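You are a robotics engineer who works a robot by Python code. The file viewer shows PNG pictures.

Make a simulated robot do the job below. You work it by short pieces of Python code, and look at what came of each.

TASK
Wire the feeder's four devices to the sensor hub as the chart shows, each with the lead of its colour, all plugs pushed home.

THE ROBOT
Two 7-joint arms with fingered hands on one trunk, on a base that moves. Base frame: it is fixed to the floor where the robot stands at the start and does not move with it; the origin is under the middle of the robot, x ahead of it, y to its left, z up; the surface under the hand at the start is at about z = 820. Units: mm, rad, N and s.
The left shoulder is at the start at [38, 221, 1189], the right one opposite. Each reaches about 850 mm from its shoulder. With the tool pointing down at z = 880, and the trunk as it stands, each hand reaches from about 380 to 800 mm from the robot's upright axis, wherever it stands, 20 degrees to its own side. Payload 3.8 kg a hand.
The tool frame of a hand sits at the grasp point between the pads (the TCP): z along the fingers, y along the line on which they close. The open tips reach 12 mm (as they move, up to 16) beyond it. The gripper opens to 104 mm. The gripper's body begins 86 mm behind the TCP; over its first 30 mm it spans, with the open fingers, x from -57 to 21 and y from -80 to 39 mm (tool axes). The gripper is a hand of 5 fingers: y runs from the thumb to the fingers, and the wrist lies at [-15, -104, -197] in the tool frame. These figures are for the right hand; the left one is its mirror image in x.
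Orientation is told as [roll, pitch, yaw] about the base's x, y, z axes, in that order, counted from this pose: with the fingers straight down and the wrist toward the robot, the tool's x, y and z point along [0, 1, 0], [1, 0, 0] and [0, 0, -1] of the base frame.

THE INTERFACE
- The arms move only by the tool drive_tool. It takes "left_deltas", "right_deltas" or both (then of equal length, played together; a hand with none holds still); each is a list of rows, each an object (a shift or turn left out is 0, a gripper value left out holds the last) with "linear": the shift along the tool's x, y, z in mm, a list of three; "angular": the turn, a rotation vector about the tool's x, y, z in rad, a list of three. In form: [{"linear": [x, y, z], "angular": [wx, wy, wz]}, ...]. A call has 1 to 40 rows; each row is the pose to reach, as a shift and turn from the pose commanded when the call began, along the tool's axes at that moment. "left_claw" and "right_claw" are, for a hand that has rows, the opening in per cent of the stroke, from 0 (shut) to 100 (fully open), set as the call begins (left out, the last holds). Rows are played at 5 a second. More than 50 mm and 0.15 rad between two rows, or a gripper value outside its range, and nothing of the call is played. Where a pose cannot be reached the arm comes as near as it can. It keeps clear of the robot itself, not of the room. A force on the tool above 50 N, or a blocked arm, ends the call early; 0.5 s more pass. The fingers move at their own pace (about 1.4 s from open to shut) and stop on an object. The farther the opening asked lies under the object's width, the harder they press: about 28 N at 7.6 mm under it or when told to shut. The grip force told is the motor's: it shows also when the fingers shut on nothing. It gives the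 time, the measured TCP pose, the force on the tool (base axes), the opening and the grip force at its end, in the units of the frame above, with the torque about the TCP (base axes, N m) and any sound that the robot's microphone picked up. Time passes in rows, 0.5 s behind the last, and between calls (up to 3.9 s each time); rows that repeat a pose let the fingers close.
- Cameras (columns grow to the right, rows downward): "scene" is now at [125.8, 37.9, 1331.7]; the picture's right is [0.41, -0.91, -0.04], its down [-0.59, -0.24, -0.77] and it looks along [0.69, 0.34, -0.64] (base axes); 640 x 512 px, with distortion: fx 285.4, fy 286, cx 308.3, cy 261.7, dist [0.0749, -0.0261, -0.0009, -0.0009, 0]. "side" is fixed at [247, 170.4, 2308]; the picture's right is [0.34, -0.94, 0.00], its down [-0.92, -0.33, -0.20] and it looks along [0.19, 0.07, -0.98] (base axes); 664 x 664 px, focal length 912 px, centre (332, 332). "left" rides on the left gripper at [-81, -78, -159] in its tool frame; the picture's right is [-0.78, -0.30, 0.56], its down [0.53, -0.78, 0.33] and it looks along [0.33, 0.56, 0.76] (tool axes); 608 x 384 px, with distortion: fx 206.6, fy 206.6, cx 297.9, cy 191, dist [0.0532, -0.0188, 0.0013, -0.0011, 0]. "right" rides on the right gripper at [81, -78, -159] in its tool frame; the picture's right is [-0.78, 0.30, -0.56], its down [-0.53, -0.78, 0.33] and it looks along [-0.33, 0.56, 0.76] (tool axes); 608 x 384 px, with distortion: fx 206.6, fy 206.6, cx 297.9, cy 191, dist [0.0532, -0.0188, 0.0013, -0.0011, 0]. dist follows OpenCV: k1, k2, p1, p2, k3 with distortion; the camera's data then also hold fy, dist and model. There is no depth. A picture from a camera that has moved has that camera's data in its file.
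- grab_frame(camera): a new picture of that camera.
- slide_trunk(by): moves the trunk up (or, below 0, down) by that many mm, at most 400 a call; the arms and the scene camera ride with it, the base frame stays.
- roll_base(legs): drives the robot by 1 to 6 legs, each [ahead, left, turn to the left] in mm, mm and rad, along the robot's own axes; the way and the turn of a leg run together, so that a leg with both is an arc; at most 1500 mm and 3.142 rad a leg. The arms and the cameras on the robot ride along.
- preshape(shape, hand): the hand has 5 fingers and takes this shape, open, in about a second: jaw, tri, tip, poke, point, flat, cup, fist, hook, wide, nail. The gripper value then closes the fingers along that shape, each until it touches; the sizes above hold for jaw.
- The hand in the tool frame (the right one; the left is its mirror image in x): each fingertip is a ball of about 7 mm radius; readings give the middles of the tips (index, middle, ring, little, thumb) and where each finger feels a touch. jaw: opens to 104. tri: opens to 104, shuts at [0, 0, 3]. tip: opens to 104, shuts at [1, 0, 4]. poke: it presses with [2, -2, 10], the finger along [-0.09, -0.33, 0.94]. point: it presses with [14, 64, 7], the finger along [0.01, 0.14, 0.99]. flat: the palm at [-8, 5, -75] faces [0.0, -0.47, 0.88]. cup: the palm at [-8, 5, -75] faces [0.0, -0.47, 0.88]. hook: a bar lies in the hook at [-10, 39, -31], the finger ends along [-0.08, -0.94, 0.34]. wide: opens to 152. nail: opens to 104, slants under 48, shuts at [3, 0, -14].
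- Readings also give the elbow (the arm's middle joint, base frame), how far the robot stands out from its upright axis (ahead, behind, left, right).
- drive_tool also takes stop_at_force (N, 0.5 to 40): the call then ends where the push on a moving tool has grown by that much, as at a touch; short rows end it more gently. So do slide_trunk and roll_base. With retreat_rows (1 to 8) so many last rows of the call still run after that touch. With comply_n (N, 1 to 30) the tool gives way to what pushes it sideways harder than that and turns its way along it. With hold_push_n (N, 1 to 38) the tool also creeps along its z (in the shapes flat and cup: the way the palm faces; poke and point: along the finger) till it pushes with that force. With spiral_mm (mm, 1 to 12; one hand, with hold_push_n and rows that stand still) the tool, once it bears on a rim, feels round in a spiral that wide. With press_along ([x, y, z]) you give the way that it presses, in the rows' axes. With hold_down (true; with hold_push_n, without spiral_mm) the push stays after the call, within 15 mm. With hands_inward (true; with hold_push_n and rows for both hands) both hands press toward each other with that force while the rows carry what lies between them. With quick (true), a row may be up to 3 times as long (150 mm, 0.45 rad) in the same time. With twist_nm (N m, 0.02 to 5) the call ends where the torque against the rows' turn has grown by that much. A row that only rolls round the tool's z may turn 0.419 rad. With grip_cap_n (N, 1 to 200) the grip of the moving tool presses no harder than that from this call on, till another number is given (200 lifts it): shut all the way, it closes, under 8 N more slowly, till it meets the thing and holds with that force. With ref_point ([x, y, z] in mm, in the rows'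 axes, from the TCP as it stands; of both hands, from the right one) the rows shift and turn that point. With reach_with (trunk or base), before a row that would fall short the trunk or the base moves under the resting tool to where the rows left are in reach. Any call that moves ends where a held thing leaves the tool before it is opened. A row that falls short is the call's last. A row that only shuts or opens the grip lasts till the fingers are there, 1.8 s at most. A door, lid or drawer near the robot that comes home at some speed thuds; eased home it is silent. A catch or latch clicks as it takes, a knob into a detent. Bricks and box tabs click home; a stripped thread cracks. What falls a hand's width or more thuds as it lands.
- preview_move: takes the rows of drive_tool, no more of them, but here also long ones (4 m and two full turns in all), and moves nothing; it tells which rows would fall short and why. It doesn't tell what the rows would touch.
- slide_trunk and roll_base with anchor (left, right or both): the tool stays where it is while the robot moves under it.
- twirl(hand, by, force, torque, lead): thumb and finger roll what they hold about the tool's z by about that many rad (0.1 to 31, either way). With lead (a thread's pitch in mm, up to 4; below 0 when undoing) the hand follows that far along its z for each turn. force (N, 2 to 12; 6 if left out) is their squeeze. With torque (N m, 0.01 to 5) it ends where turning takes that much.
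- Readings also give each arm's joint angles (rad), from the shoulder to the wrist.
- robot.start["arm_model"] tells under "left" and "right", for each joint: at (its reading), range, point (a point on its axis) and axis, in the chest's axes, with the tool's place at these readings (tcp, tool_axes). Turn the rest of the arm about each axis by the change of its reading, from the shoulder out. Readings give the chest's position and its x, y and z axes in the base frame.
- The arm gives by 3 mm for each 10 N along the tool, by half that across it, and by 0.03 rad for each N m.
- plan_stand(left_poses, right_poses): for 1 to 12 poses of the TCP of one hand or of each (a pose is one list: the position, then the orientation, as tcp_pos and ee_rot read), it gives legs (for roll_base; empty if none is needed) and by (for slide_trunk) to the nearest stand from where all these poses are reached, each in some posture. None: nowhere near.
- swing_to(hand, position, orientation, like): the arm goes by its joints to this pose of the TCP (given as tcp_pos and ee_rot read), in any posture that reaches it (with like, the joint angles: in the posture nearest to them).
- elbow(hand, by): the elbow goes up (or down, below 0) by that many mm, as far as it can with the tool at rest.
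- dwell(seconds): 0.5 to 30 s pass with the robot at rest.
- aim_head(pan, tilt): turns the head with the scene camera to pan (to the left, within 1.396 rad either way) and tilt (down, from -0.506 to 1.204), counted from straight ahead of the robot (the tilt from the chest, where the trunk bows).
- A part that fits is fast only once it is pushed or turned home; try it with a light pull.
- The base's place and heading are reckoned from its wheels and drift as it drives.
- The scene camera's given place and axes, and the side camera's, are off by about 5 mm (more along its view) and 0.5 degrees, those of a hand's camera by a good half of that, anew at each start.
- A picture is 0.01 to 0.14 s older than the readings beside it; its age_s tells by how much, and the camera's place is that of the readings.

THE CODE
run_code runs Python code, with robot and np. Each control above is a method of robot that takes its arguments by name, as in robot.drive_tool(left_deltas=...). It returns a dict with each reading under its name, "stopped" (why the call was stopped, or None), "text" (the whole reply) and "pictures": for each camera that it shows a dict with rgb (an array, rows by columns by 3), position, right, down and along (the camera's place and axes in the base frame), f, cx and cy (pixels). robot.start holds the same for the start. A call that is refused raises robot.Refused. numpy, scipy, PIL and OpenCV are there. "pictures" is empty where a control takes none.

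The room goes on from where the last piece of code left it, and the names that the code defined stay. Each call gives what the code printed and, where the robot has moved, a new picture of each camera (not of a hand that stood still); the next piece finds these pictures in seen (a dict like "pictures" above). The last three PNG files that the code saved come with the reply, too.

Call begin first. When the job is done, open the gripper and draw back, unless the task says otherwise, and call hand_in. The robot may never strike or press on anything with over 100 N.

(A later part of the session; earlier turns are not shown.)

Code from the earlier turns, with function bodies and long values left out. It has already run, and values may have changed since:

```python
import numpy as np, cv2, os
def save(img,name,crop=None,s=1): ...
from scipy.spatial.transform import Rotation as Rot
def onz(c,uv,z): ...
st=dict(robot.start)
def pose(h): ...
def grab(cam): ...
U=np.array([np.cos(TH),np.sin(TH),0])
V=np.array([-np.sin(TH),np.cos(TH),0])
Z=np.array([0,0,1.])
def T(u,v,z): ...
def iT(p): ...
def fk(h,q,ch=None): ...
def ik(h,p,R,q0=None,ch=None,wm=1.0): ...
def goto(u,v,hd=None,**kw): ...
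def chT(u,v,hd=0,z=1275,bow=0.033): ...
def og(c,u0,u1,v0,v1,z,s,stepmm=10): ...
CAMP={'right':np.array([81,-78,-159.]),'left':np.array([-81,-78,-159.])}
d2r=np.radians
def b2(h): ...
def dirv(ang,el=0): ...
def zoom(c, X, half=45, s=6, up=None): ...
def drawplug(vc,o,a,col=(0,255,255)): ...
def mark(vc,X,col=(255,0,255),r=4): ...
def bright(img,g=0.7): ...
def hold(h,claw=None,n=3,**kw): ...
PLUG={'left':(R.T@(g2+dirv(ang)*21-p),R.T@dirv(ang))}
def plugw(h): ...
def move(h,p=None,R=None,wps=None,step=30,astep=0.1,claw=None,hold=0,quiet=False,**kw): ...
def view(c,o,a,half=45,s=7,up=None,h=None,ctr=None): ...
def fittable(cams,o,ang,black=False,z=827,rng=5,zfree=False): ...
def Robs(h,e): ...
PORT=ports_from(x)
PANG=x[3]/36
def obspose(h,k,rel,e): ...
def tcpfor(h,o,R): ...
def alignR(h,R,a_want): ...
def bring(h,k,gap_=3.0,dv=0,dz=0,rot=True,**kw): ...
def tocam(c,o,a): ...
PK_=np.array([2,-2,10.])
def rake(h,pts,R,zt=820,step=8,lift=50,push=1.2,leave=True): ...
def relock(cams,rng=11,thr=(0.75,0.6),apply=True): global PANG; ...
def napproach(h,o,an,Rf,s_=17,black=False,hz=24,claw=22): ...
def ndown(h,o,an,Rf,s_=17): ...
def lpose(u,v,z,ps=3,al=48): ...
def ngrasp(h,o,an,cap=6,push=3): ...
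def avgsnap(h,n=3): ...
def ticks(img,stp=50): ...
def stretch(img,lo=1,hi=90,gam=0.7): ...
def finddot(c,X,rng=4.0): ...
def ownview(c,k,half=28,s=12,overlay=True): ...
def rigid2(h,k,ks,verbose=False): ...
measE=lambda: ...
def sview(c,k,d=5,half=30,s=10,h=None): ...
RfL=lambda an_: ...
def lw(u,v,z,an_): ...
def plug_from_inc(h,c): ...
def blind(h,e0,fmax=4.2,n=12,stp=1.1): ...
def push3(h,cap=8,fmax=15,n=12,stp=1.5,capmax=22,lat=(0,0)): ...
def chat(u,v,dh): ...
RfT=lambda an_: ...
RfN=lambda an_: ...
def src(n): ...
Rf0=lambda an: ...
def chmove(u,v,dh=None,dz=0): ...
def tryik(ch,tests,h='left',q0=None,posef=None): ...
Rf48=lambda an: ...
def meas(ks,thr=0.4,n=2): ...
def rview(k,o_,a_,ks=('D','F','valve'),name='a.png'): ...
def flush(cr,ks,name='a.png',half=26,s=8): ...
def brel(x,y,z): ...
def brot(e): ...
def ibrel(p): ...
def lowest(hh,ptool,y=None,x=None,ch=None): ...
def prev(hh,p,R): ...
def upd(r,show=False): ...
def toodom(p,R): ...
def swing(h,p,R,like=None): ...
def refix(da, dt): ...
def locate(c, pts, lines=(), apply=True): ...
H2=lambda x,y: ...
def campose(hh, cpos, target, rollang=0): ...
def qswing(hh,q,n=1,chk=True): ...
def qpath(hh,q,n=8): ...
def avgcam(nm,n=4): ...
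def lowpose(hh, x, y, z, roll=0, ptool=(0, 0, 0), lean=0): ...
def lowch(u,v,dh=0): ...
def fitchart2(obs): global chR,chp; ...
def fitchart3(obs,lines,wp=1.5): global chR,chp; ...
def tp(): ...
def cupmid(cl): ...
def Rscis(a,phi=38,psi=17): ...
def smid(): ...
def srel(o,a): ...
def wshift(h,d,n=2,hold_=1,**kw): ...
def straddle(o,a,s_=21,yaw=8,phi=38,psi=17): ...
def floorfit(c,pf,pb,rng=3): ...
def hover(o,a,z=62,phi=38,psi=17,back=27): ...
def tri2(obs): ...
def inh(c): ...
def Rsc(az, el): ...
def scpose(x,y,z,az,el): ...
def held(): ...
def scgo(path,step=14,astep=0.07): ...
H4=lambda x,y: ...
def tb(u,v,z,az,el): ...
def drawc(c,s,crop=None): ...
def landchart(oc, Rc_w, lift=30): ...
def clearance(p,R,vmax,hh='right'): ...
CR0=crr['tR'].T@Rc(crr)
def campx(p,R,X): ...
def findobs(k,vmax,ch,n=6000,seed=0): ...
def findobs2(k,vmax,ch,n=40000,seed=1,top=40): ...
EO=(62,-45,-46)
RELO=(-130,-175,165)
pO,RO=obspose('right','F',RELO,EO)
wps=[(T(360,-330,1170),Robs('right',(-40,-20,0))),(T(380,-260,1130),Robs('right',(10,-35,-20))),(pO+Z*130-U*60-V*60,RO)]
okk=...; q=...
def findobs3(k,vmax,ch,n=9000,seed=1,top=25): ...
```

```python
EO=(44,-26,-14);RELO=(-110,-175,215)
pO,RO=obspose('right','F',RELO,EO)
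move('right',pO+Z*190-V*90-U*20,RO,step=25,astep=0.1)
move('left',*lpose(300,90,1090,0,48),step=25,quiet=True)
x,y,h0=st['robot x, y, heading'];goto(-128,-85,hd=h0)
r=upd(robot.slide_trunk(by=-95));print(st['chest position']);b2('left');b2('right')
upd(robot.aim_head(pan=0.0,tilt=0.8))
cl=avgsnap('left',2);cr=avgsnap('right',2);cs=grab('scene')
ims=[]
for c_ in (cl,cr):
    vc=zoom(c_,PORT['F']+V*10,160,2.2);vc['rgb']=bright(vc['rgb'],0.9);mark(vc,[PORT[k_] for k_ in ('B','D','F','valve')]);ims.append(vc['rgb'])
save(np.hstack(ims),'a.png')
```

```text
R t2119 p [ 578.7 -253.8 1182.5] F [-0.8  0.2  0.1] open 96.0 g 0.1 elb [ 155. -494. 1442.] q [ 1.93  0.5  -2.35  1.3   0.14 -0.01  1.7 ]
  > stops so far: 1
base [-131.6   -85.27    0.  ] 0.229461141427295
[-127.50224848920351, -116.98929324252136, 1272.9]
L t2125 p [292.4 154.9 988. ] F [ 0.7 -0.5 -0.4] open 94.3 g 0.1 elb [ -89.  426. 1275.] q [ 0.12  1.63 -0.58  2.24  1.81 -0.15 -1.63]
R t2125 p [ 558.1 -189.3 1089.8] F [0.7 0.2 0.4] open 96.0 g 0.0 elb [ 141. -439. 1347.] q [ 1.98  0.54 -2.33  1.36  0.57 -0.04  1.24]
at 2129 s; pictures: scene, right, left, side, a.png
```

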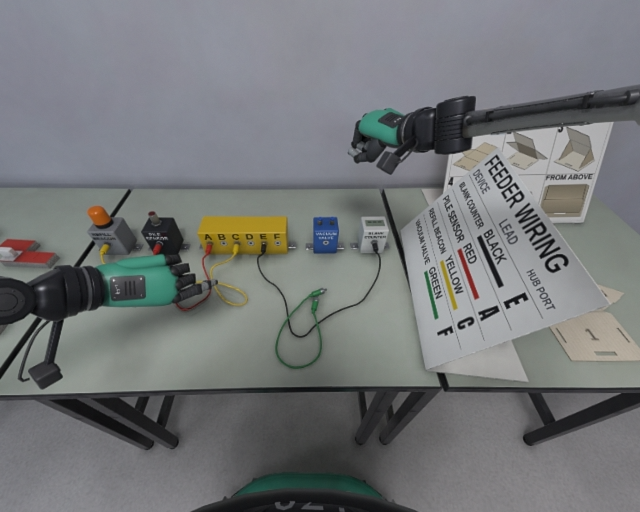

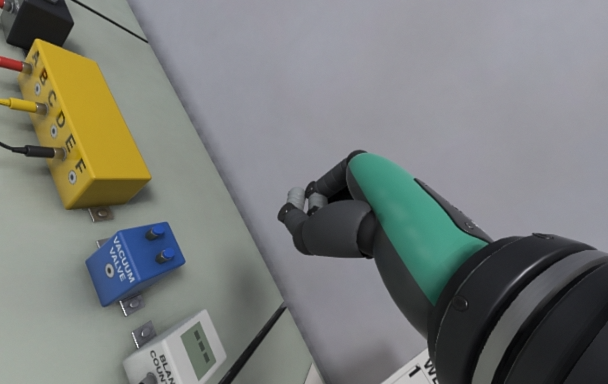

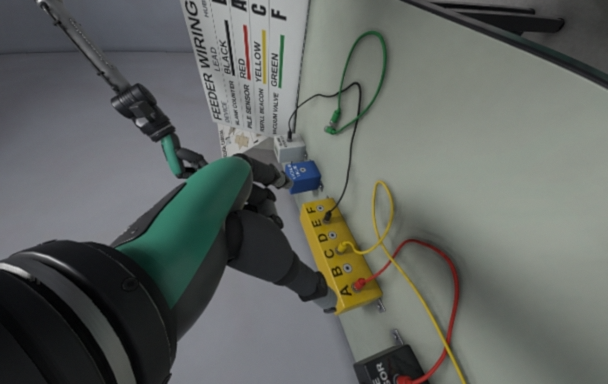

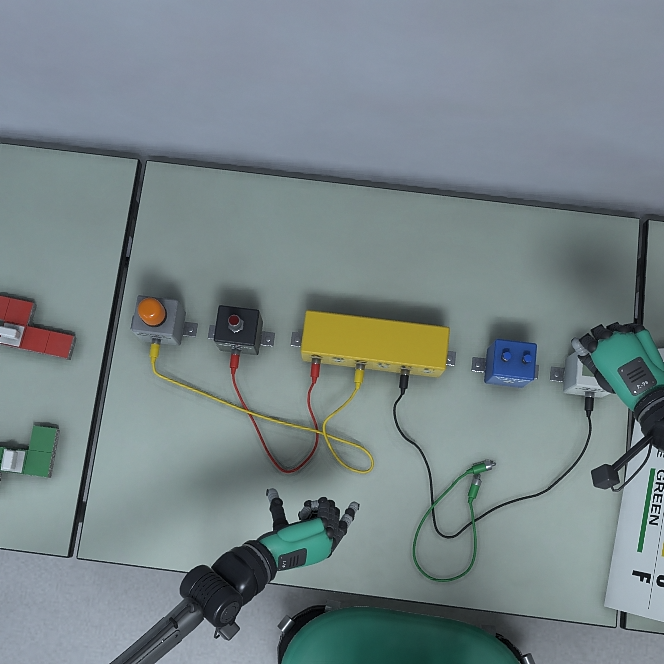

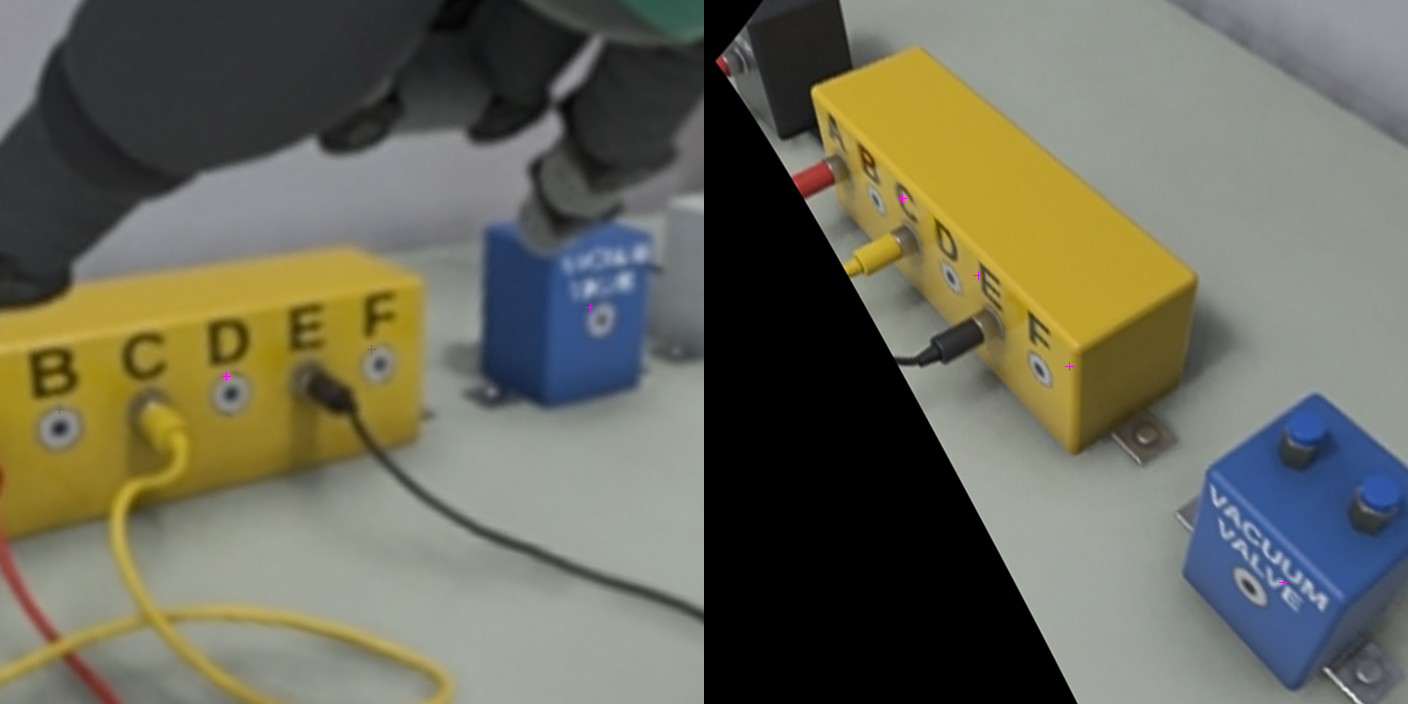

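```python
for k_ in PORT: PORT[k_]=PORT[k_]-U*14+V*2
relock([cl,cr],rng=8,thr=(0.6,0.5))
print({k_:iT(v).round(1).tolist() for k_,v in PORT.items()},PANG)
wshift('right',Z*30-V*50,n=3)
g2=onz(cs,(313,301),827);g2b=onz(cs,(313.5,312),827);print(iT(g2),iT(g2b))
gm=iT((g2+g2b)/2)
move('left',*lpose(gm[0],gm[1]+15,930,0,48),step=22,claw=24,hold=2)
c0=avgsnap('left',2);vc=zoom(c0,T(gm[0]+15,gm[1],827),70,6);save(ticks(bright(vc['rgb'],0.9)),'a.png')
```

```text
left {}
right {'F': ([1.2, -2.8], np.float64(0.81)), 'valve': ([1.5, -3.9], np.float64(0.86))}
shift [2.12 4.07 0.12 2.14] res [ 0.1  0.1 -0.1 -0.1]
{'A': [516.8, 190.9, 865.2], 'B': [517.9, 155.0, 865.2], 'C': [519.0, 119.0, 865.3], 'D': [520.2, 83.0, 865.3], 'E': [521.3, 47.0, 865.4], 'F': [522.5, 11.0, 865.4], 'valve': [526.6, -119.0, 865.2], 'counter': [530.0, -248.9, 865.3], 'pile': [512.6, 320.9, 865.0], 'beacon': [508.5, 449.5, 864.8]} 0.03184617875858285
[360.92 -94.56 827.  ] [330.14 -95.55 827.  ]
L t2135 p [358.9 -80.  924.4] F [-0.  -0.1  0.8] open 23.6 g 0.1 elb [  -8.  258. 1031.] q [ 0.37  0.51 -0.79  1.91  0.52 -0.76 -0.98]
at 2135 s; pictures: scene, right, left, side, a.png
```

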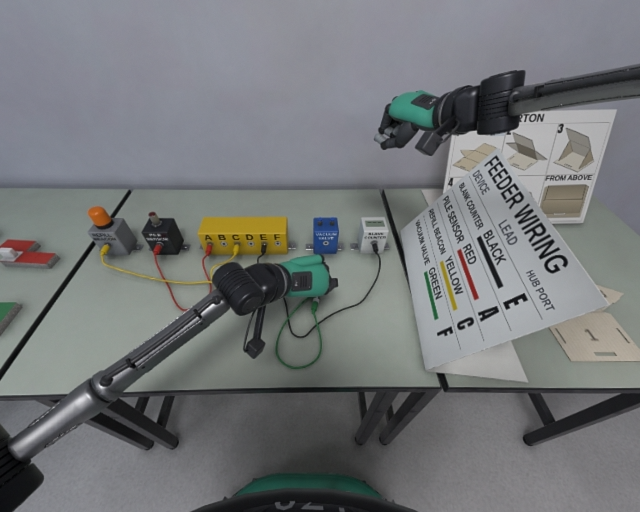

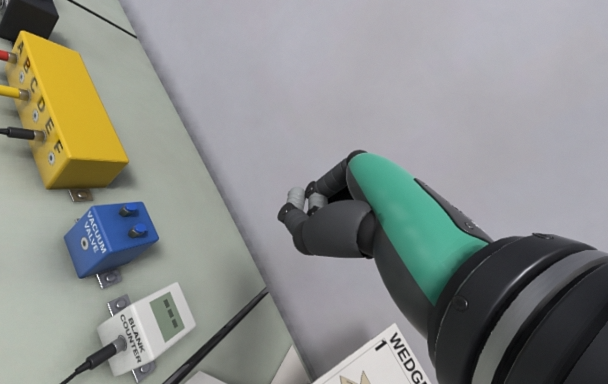

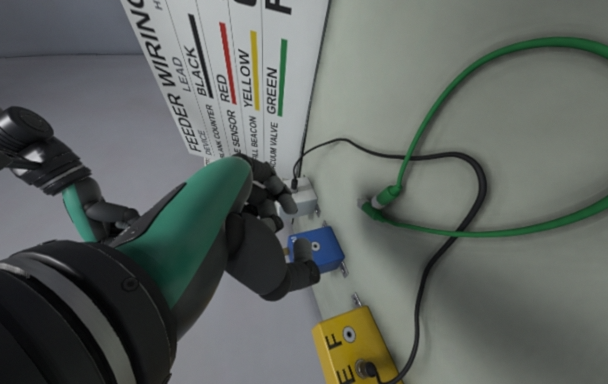

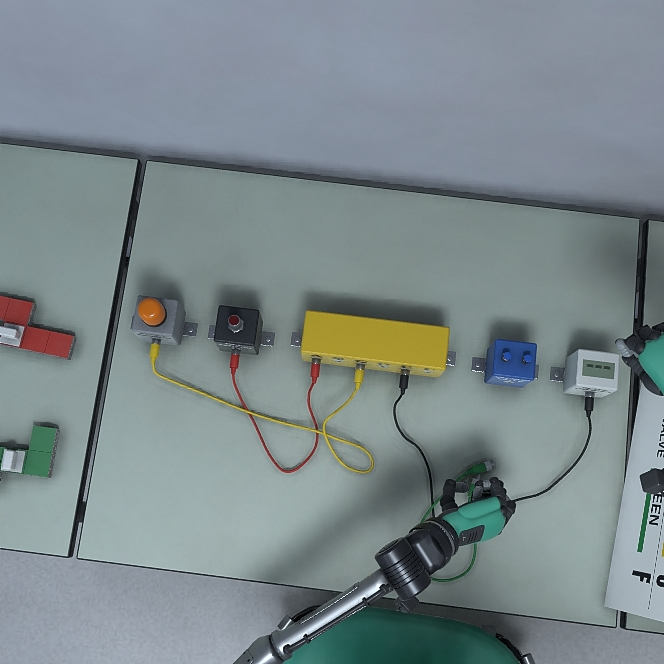

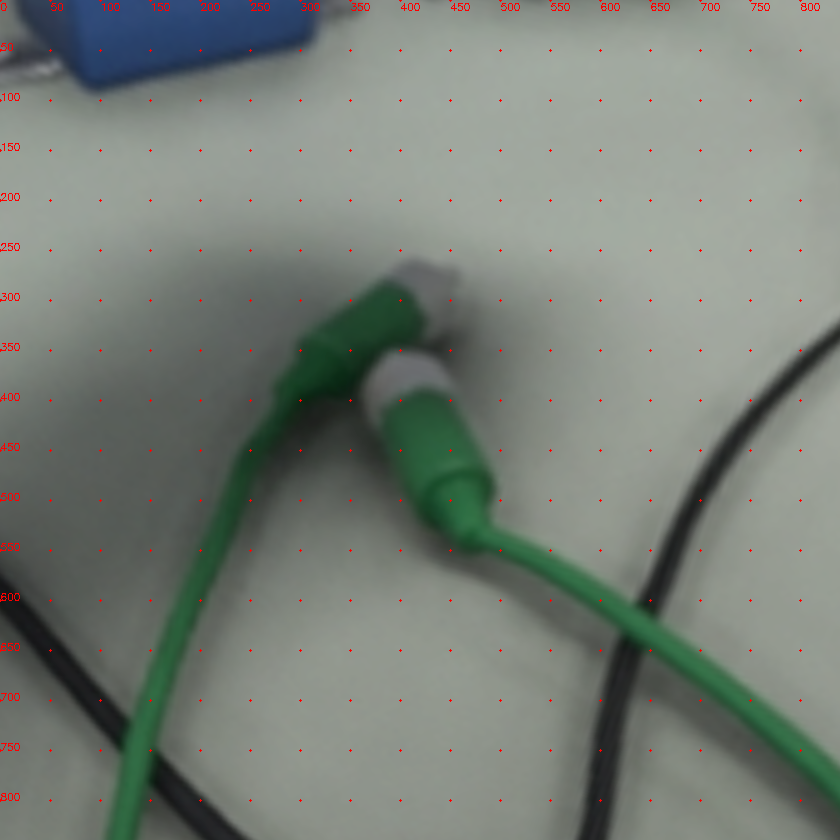

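```python
o=onz(vc,(403,385),827);b=onz(vc,(465,532),827);an=np.arctan2(iT(o-b)[1],iT(o-b)[0]);print(iT(o),np.linalg.norm(o-b),np.degrees(an))
o,an=fittable([c0],o,an,rng=3)
o,an,c1=napproach('left',o,an,Rf48,s_=19,hz=30,claw=22)
o,an=fittable([c0,c1],o,an,rng=2)
save(np.hstack([view(c_,o,dirv(an),half=45,s=7,h='left')['rgb'] for c_ in (c0,c1)]),'a.png');b2('left')
```

```text
[370.92 -97.24 827.  ] 40.0240753092047 -13.813652733573628
fit [368.5 -96.1 827. ] ang -11.5 score 0.72 shift [-2.58  0.56  0.82]
fit [367.6 -94.  827. ] ang -11.3 score 0.73 shift [-0.9   2.01  0.06]
fit [368.4 -95.3 827. ] ang -11.2 score 0.68 shift [ 0.83 -1.33  0.05]
L t2137 p [362.2 -96.3 850. ] F [-0.7  0.7 -0.6] open 23.1 g 0.0 elb [  21.  268. 1051.] q [ 0.51  0.55 -1.    1.64  0.94 -0.48 -1.38]
at 2137 s; pictures: scene, left, side, a.png
```

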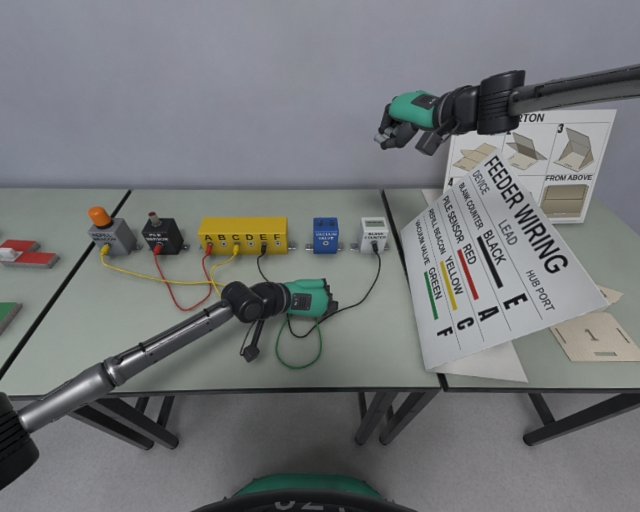

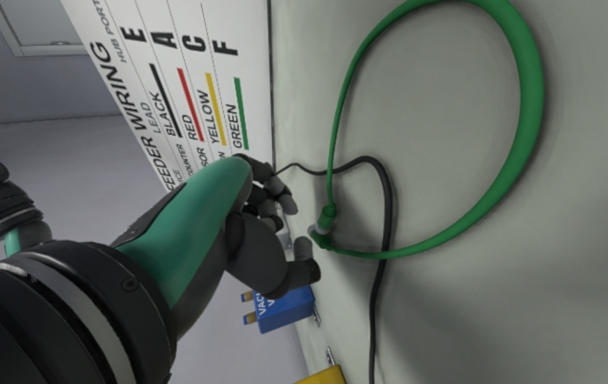

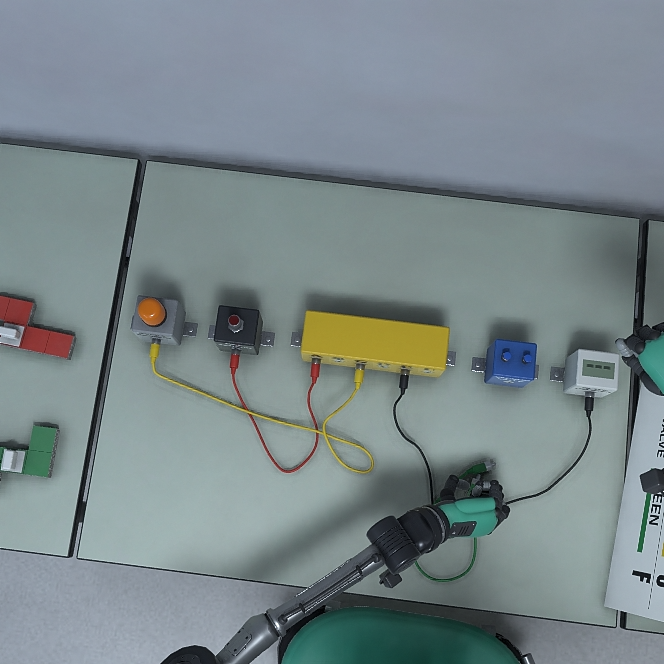

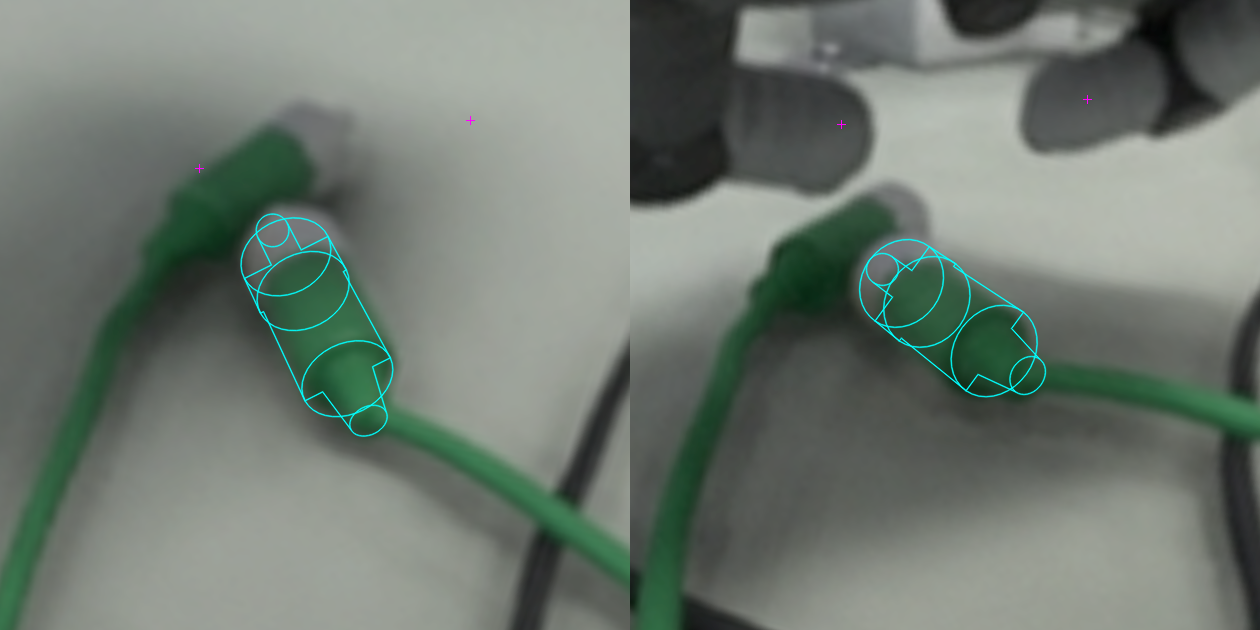

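```python
c2=ndown('left',o,an,Rf48,s_=19)
save(view(c2,o,dirv(an),half=45,s=8,h='left')['rgb'],'a.png')
```

```text
STOPPED: stopped in row 8 (left hand): the force on the tool changed by as much as was asked; the commanded pose now lies on the row's line, as far along as the tool got
L t2141 p [361.9 -93.9 821.7] F [-0.3  0.3  0.8] open 22.8 g 0.0 elb [  18.  259. 1043.] q [ 0.5   0.53 -1.04  1.55  0.98 -0.41 -1.43]
 touch [None, [7.4, 107.2, -9.6], None, None, None] tips [array([ 347.4, -110.4,  828.4]), array([352.5, -72.1, 830.5])] want [349.8 -91.6 827. ]
at 2141 s; pictures: scene, left, side, a.png
```

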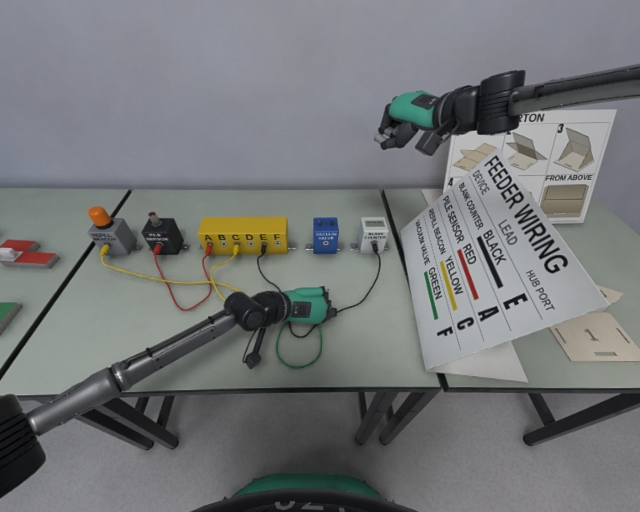

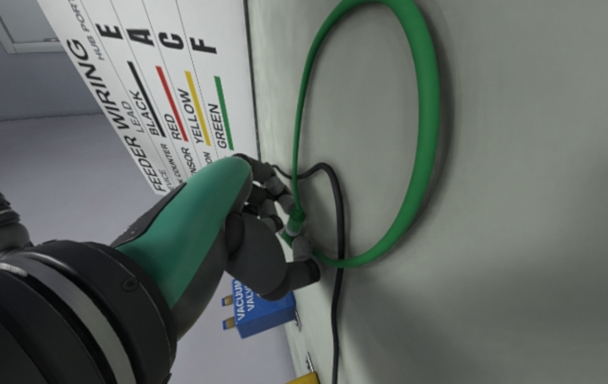

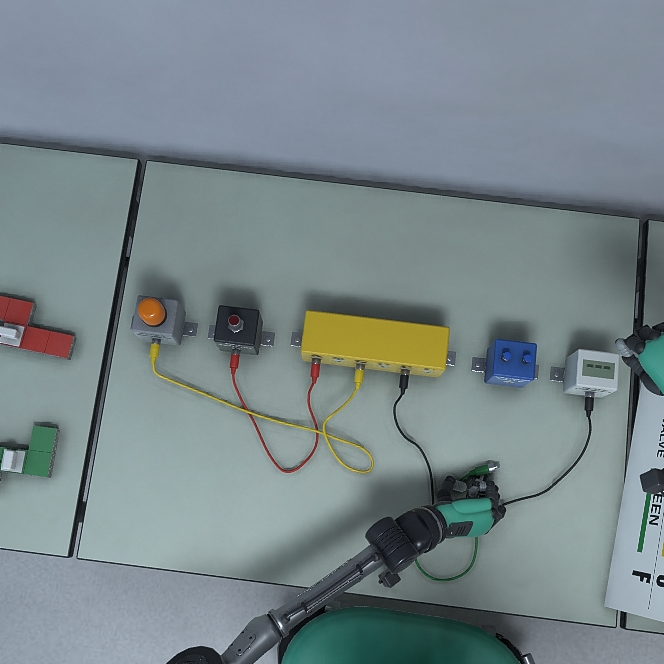

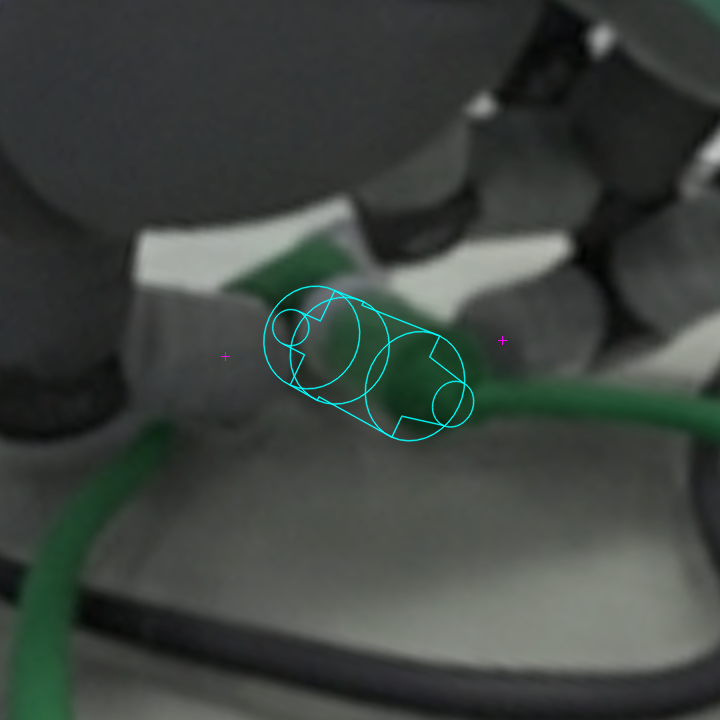

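```python
wshift('left',Z*45,n=6)
move('left',*lpose(345,-75,900,0,10),step=15,astep=0.1,quiet=True)
upd(robot.preshape(shape='poke',hand='left'));hold('left',n=2)
c0=avgsnap('left',2);print(PK_)
save(og(c0,280,440,-170,10,824,5),'a.png')
```

```text
[ 2. -2. 10.]
at 2147 s; pictures: scene, left, side, a.png
```

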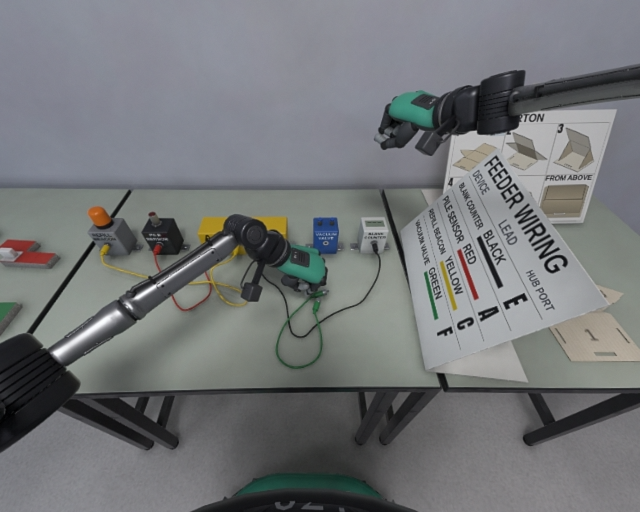

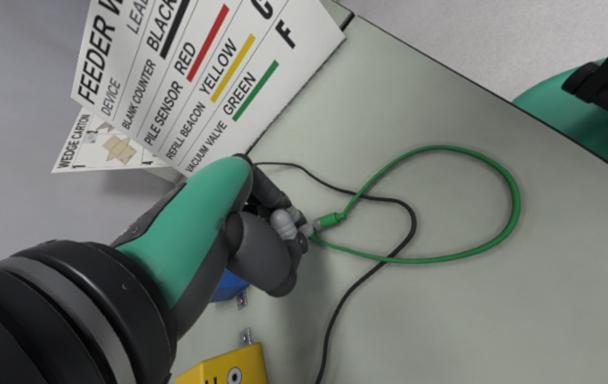

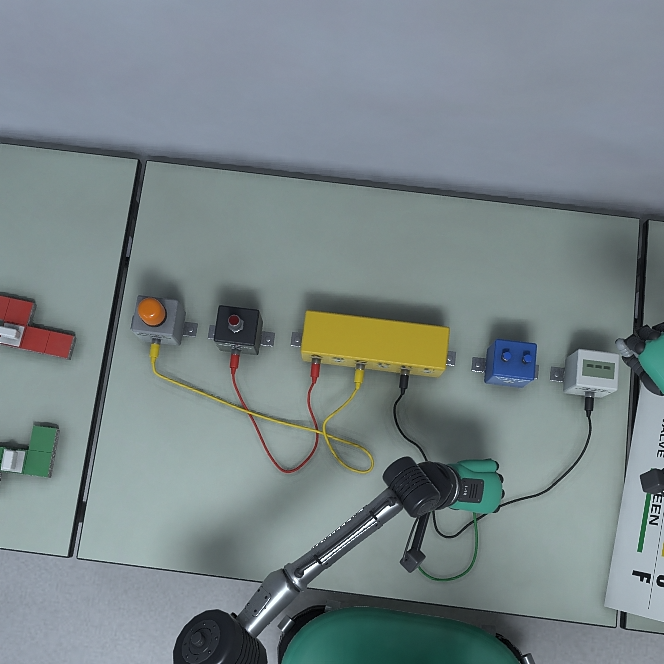

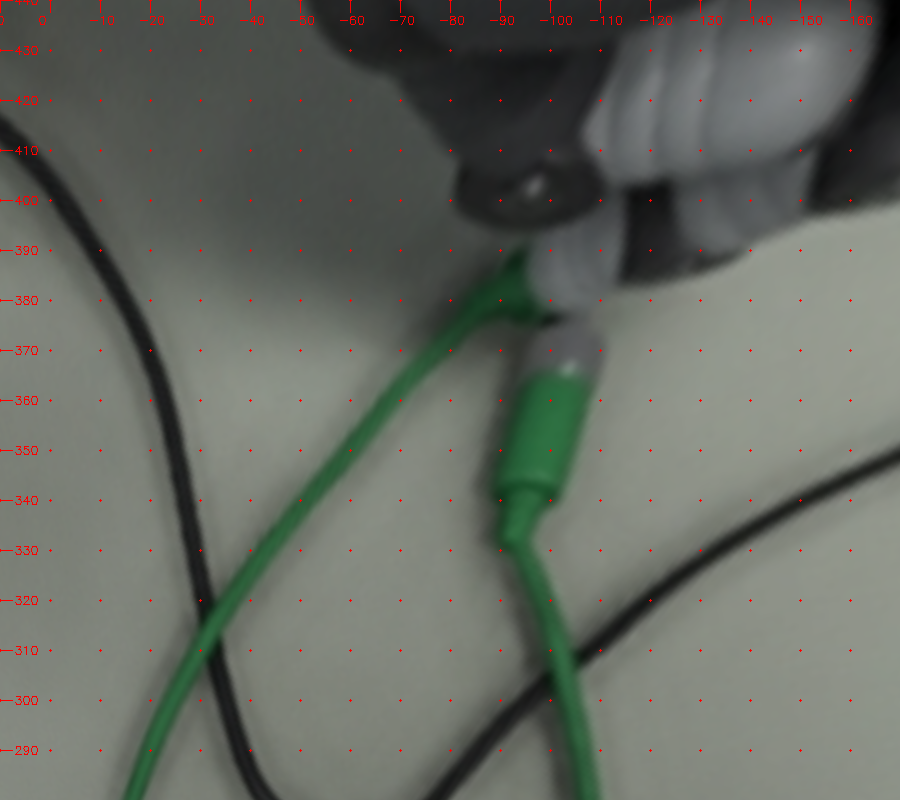

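```python
R=pose('left')[1]
rake('left',[(343,-72),(368,-48),(388,-30)],R,step=5,lift=55)
move('left',*lpose(345,-50,930,0,15),step=15,astep=0.1,quiet=True,hold=1)
upd(robot.preshape(shape='nail',hand='left'));hold('left',claw=60,n=3)
c0=avgsnap('left',2);save(og(c0,280,440,-170,10,826,5),'a.png')
```

```text
STOPPED: stopped in row 5 (left hand): the force on the tool changed by as much as was asked; the commanded pose now lies on the row's line, as far along as the tool got
L t2153 p [368.6 -49.9 830.1] F [0.3 0.2 0.1] open 0.0 g 0.1 elb [  73.  229. 1064.] q [ 0.7   0.41 -0.9   1.31  1.23 -1.04 -1.14]
L t2155 p [388.1 -32.6 834.2] F [ 0.1 -0.4  0.4] open 0.0 g 0.1 elb [  83.  228. 1071.] q [ 0.73  0.4  -0.88  1.23  1.28 -1.06 -1.22]
at 2161 s; pictures: scene, left, side, a.png
```

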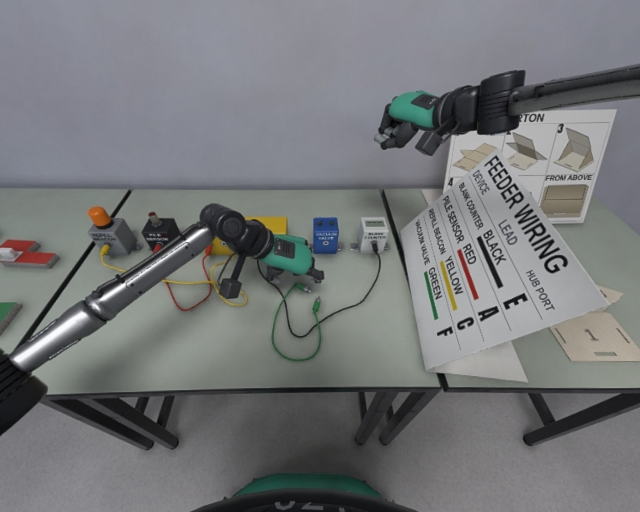

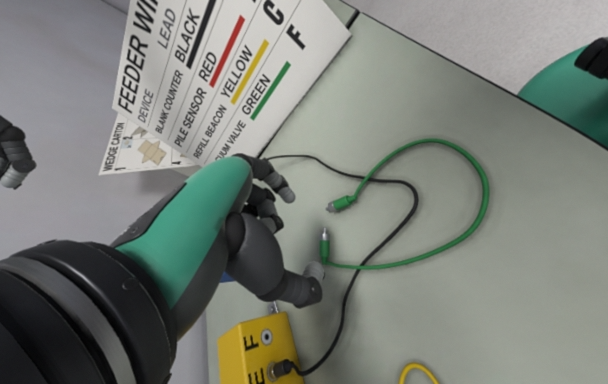

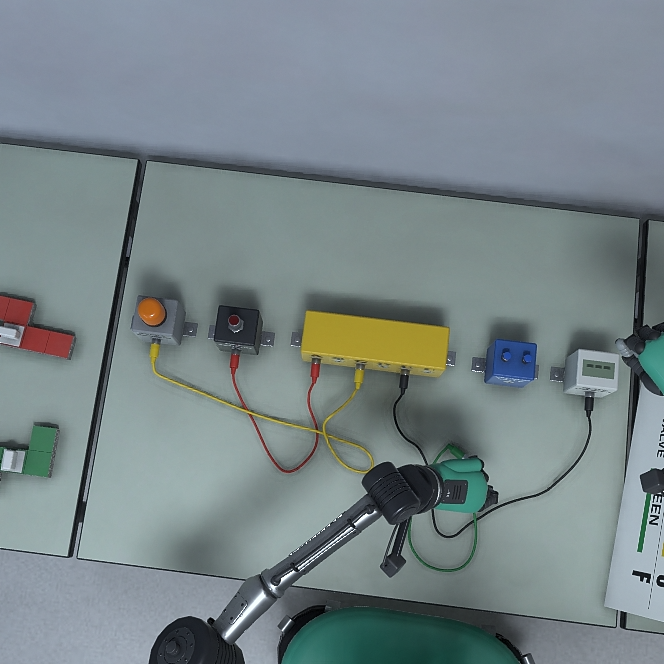

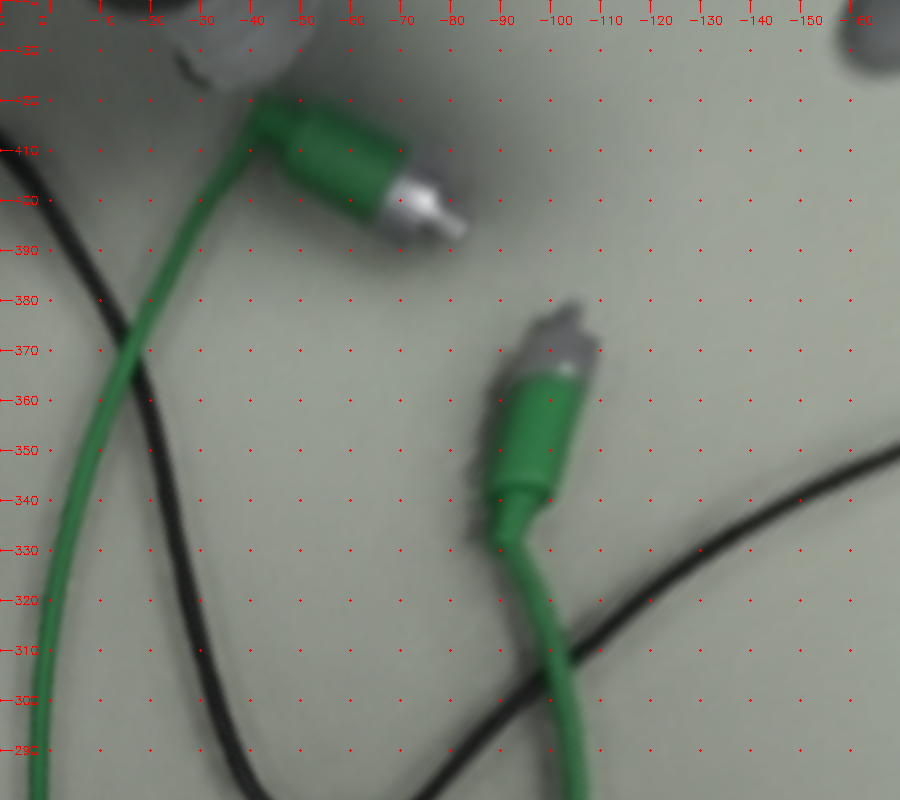

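```python
o,an=fittable([c0],T(370,-101,827),d2r(-16),rng=3)
move('left',*lpose(350,-95,900,np.degrees(an),48),step=15,astep=0.1,claw=22,quiet=True)
o,an,c1=napproach('left',o,an,Rf48,s_=19,hz=26,claw=22)
o,an=fittable([c0,c1],o,an,rng=2)
c2=ndown('left',o,an,Rf48,s_=19)
save(np.hstack([view(c_,o,dirv(an),half=45,s=7,h='left')['rgb'] for c_ in (c1,c2)]),'a.png')
```

```text
fit [ 368.8 -100.9  827. ] ang -16.1 score 0.79 shift [-1.23  0.14 -0.04]
fit [ 371.8 -103.7  827. ] ang -14.9 score 0.73 shift [ 2.91 -3.13  0.43]
fit [ 369.2 -101.1  827. ] ang -14.5 score 0.67 shift [-2.6   2.55  0.14]
STOPPED: stopped in row 11 (left hand): the force on the tool changed by as much as was asked; the commanded pose now lies on the row's line, as far along as the tool got
L t2168 p [ 363.9 -101.   820. ] F [-0.3  0.8  1.5] open 23.5 g 0.0 elb [  21.  252. 1036.] q [ 0.5   0.49 -1.    1.51  1.12 -0.46 -1.62]
 touch [None, None, None, None, [-7.9, -14.2, -8.7]] tips [array([ 347.8, -116. ,  828.4]), array([355.6, -79.4, 828.7])] want [350.8 -96.3 827. ]
at 2168 s; pictures: scene, left, side, a.png
```

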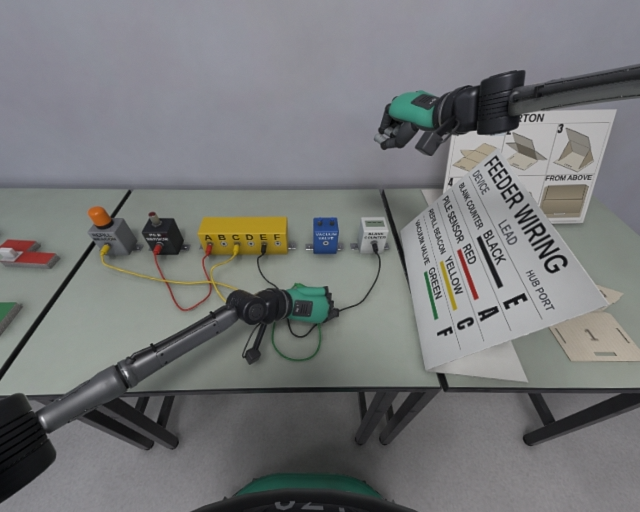

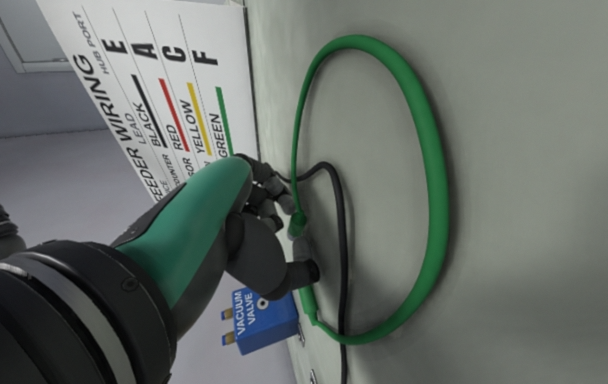

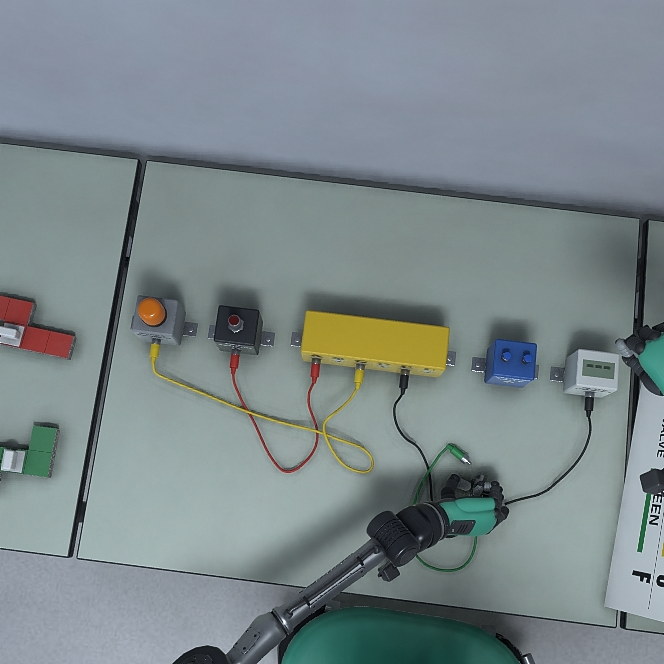

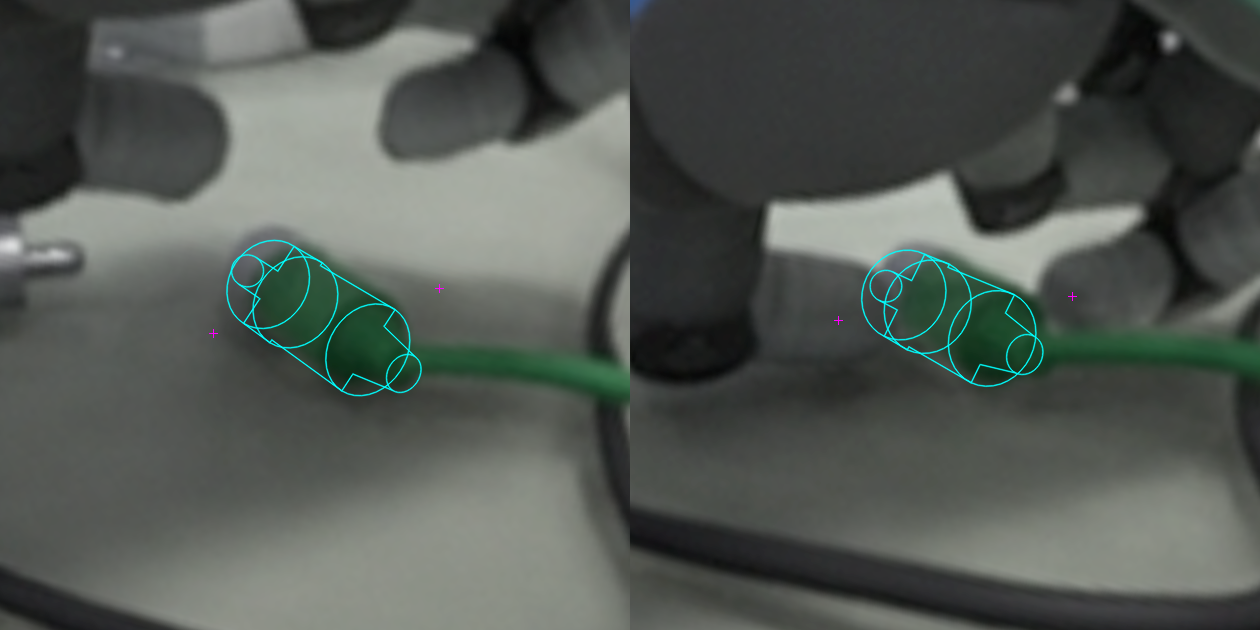

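```python
h='left';k='valve'
o=o+dirv(an)*1.5-V*1.0
ngrasp('left',o,an,cap=12)
p,R=pose('left');move('left',p+Z*25,R,step=5,quiet=True)
R2=alignR('left',R,dirv(PANG))
move('left',tcpfor('left',T(405,-125,925),R2),R2,step=10,astep=0.05,hold=2)
c=avgsnap('left',3);INC=tocam(c,*plugw('left'));vc,raw=ownview(c,k);save(np.hstack([vc['rgb'],ticks(raw)]),'a.png')
```

```text
grasp s=20.3 open 9.6 g 11.9 [[-3.3, 6.8, -8.9], None, None, None, [-1.2, -8.2, -11.7]] [[-4.1, 11.2, -14.2], [-3.4, -12.5, -15.9]] [array([ 348.4, -109.1,  828.1]), array([353.5, -85.9, 829.7])]
L t2174 p [ 398.3 -125.6  918.7] F [ 1.1 -0.5  0.1] open 9.5 g 4.8 elb [  23.  205. 1023.] q [ 0.46  0.3  -0.8   1.7   0.46 -0.76 -1.  ]
tip [-111.8    -1.9    60.87] [-0.18  0.11]
at 2174 s; pictures: scene, left, side, a.png
```

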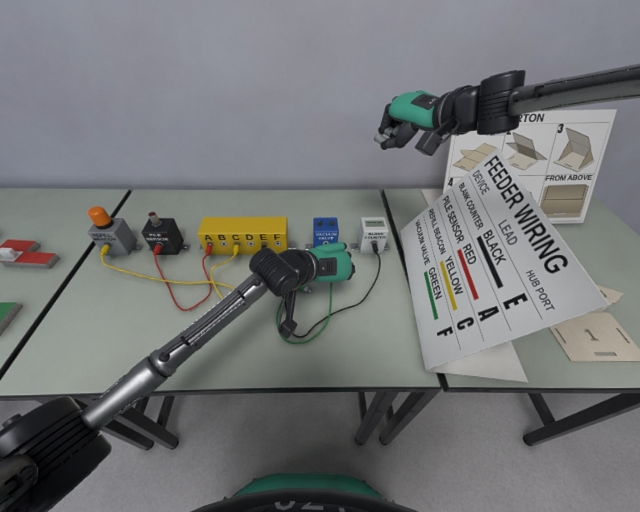

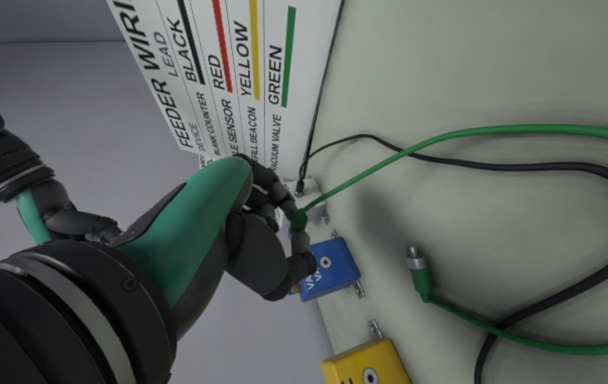

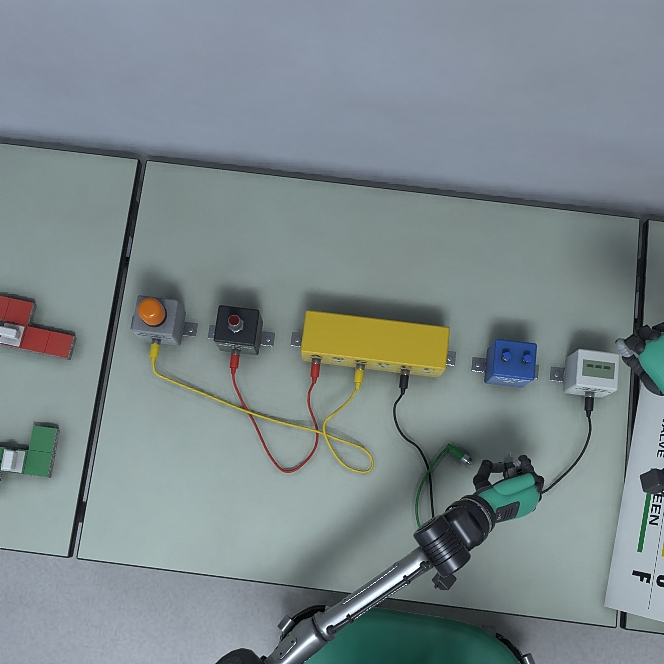

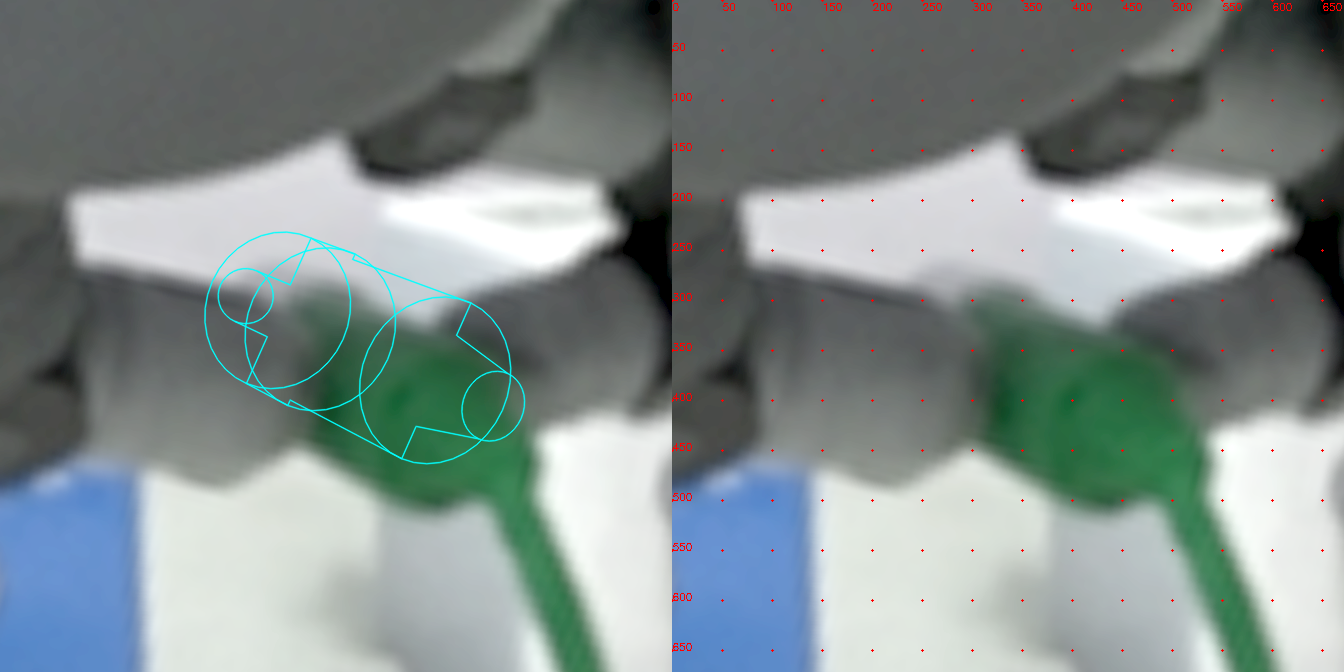

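```python
o_,a_=plugw('left');p,R=pose('left');PLUG['left']=(R.T@(o_-Z*3.5-p),PLUG['left'][1])
bring('left',k,32,dv=24,dz=-8);hold('left',n=2);b2('left')
c=avgsnap('left',4);INC=tocam(c,*plugw('left'));vc,raw=ownview(c,k);save(np.hstack([vc['rgb'],ticks(raw)]),'a.png')
cr=avgsnap('right',3);o_,a_=plugw('left');vr=zoom(cr,o_-a_*12,45,7);vr['rgb']=stretch(vr['rgb'],0.5,99,0.7);raw2=vr['rgb'].copy();drawplug(vr,o_,a_);save(np.hstack([vr['rgb'],ticks(raw2)]),'b.png')
```

```text
L t2179 p [477.7 -97.6 851.9] F [0.3 0.3 0.2] open 9.4 g 5.8 elb [  71.  187. 1049.] q [ 0.65  0.26 -0.89  1.21  0.81 -0.49 -1.3 ]
tip [-31.57  23.63  -9.4 ] [-0.12  0.23]
at 2179 s; pictures: scene, left, side, a.png, b.png
```

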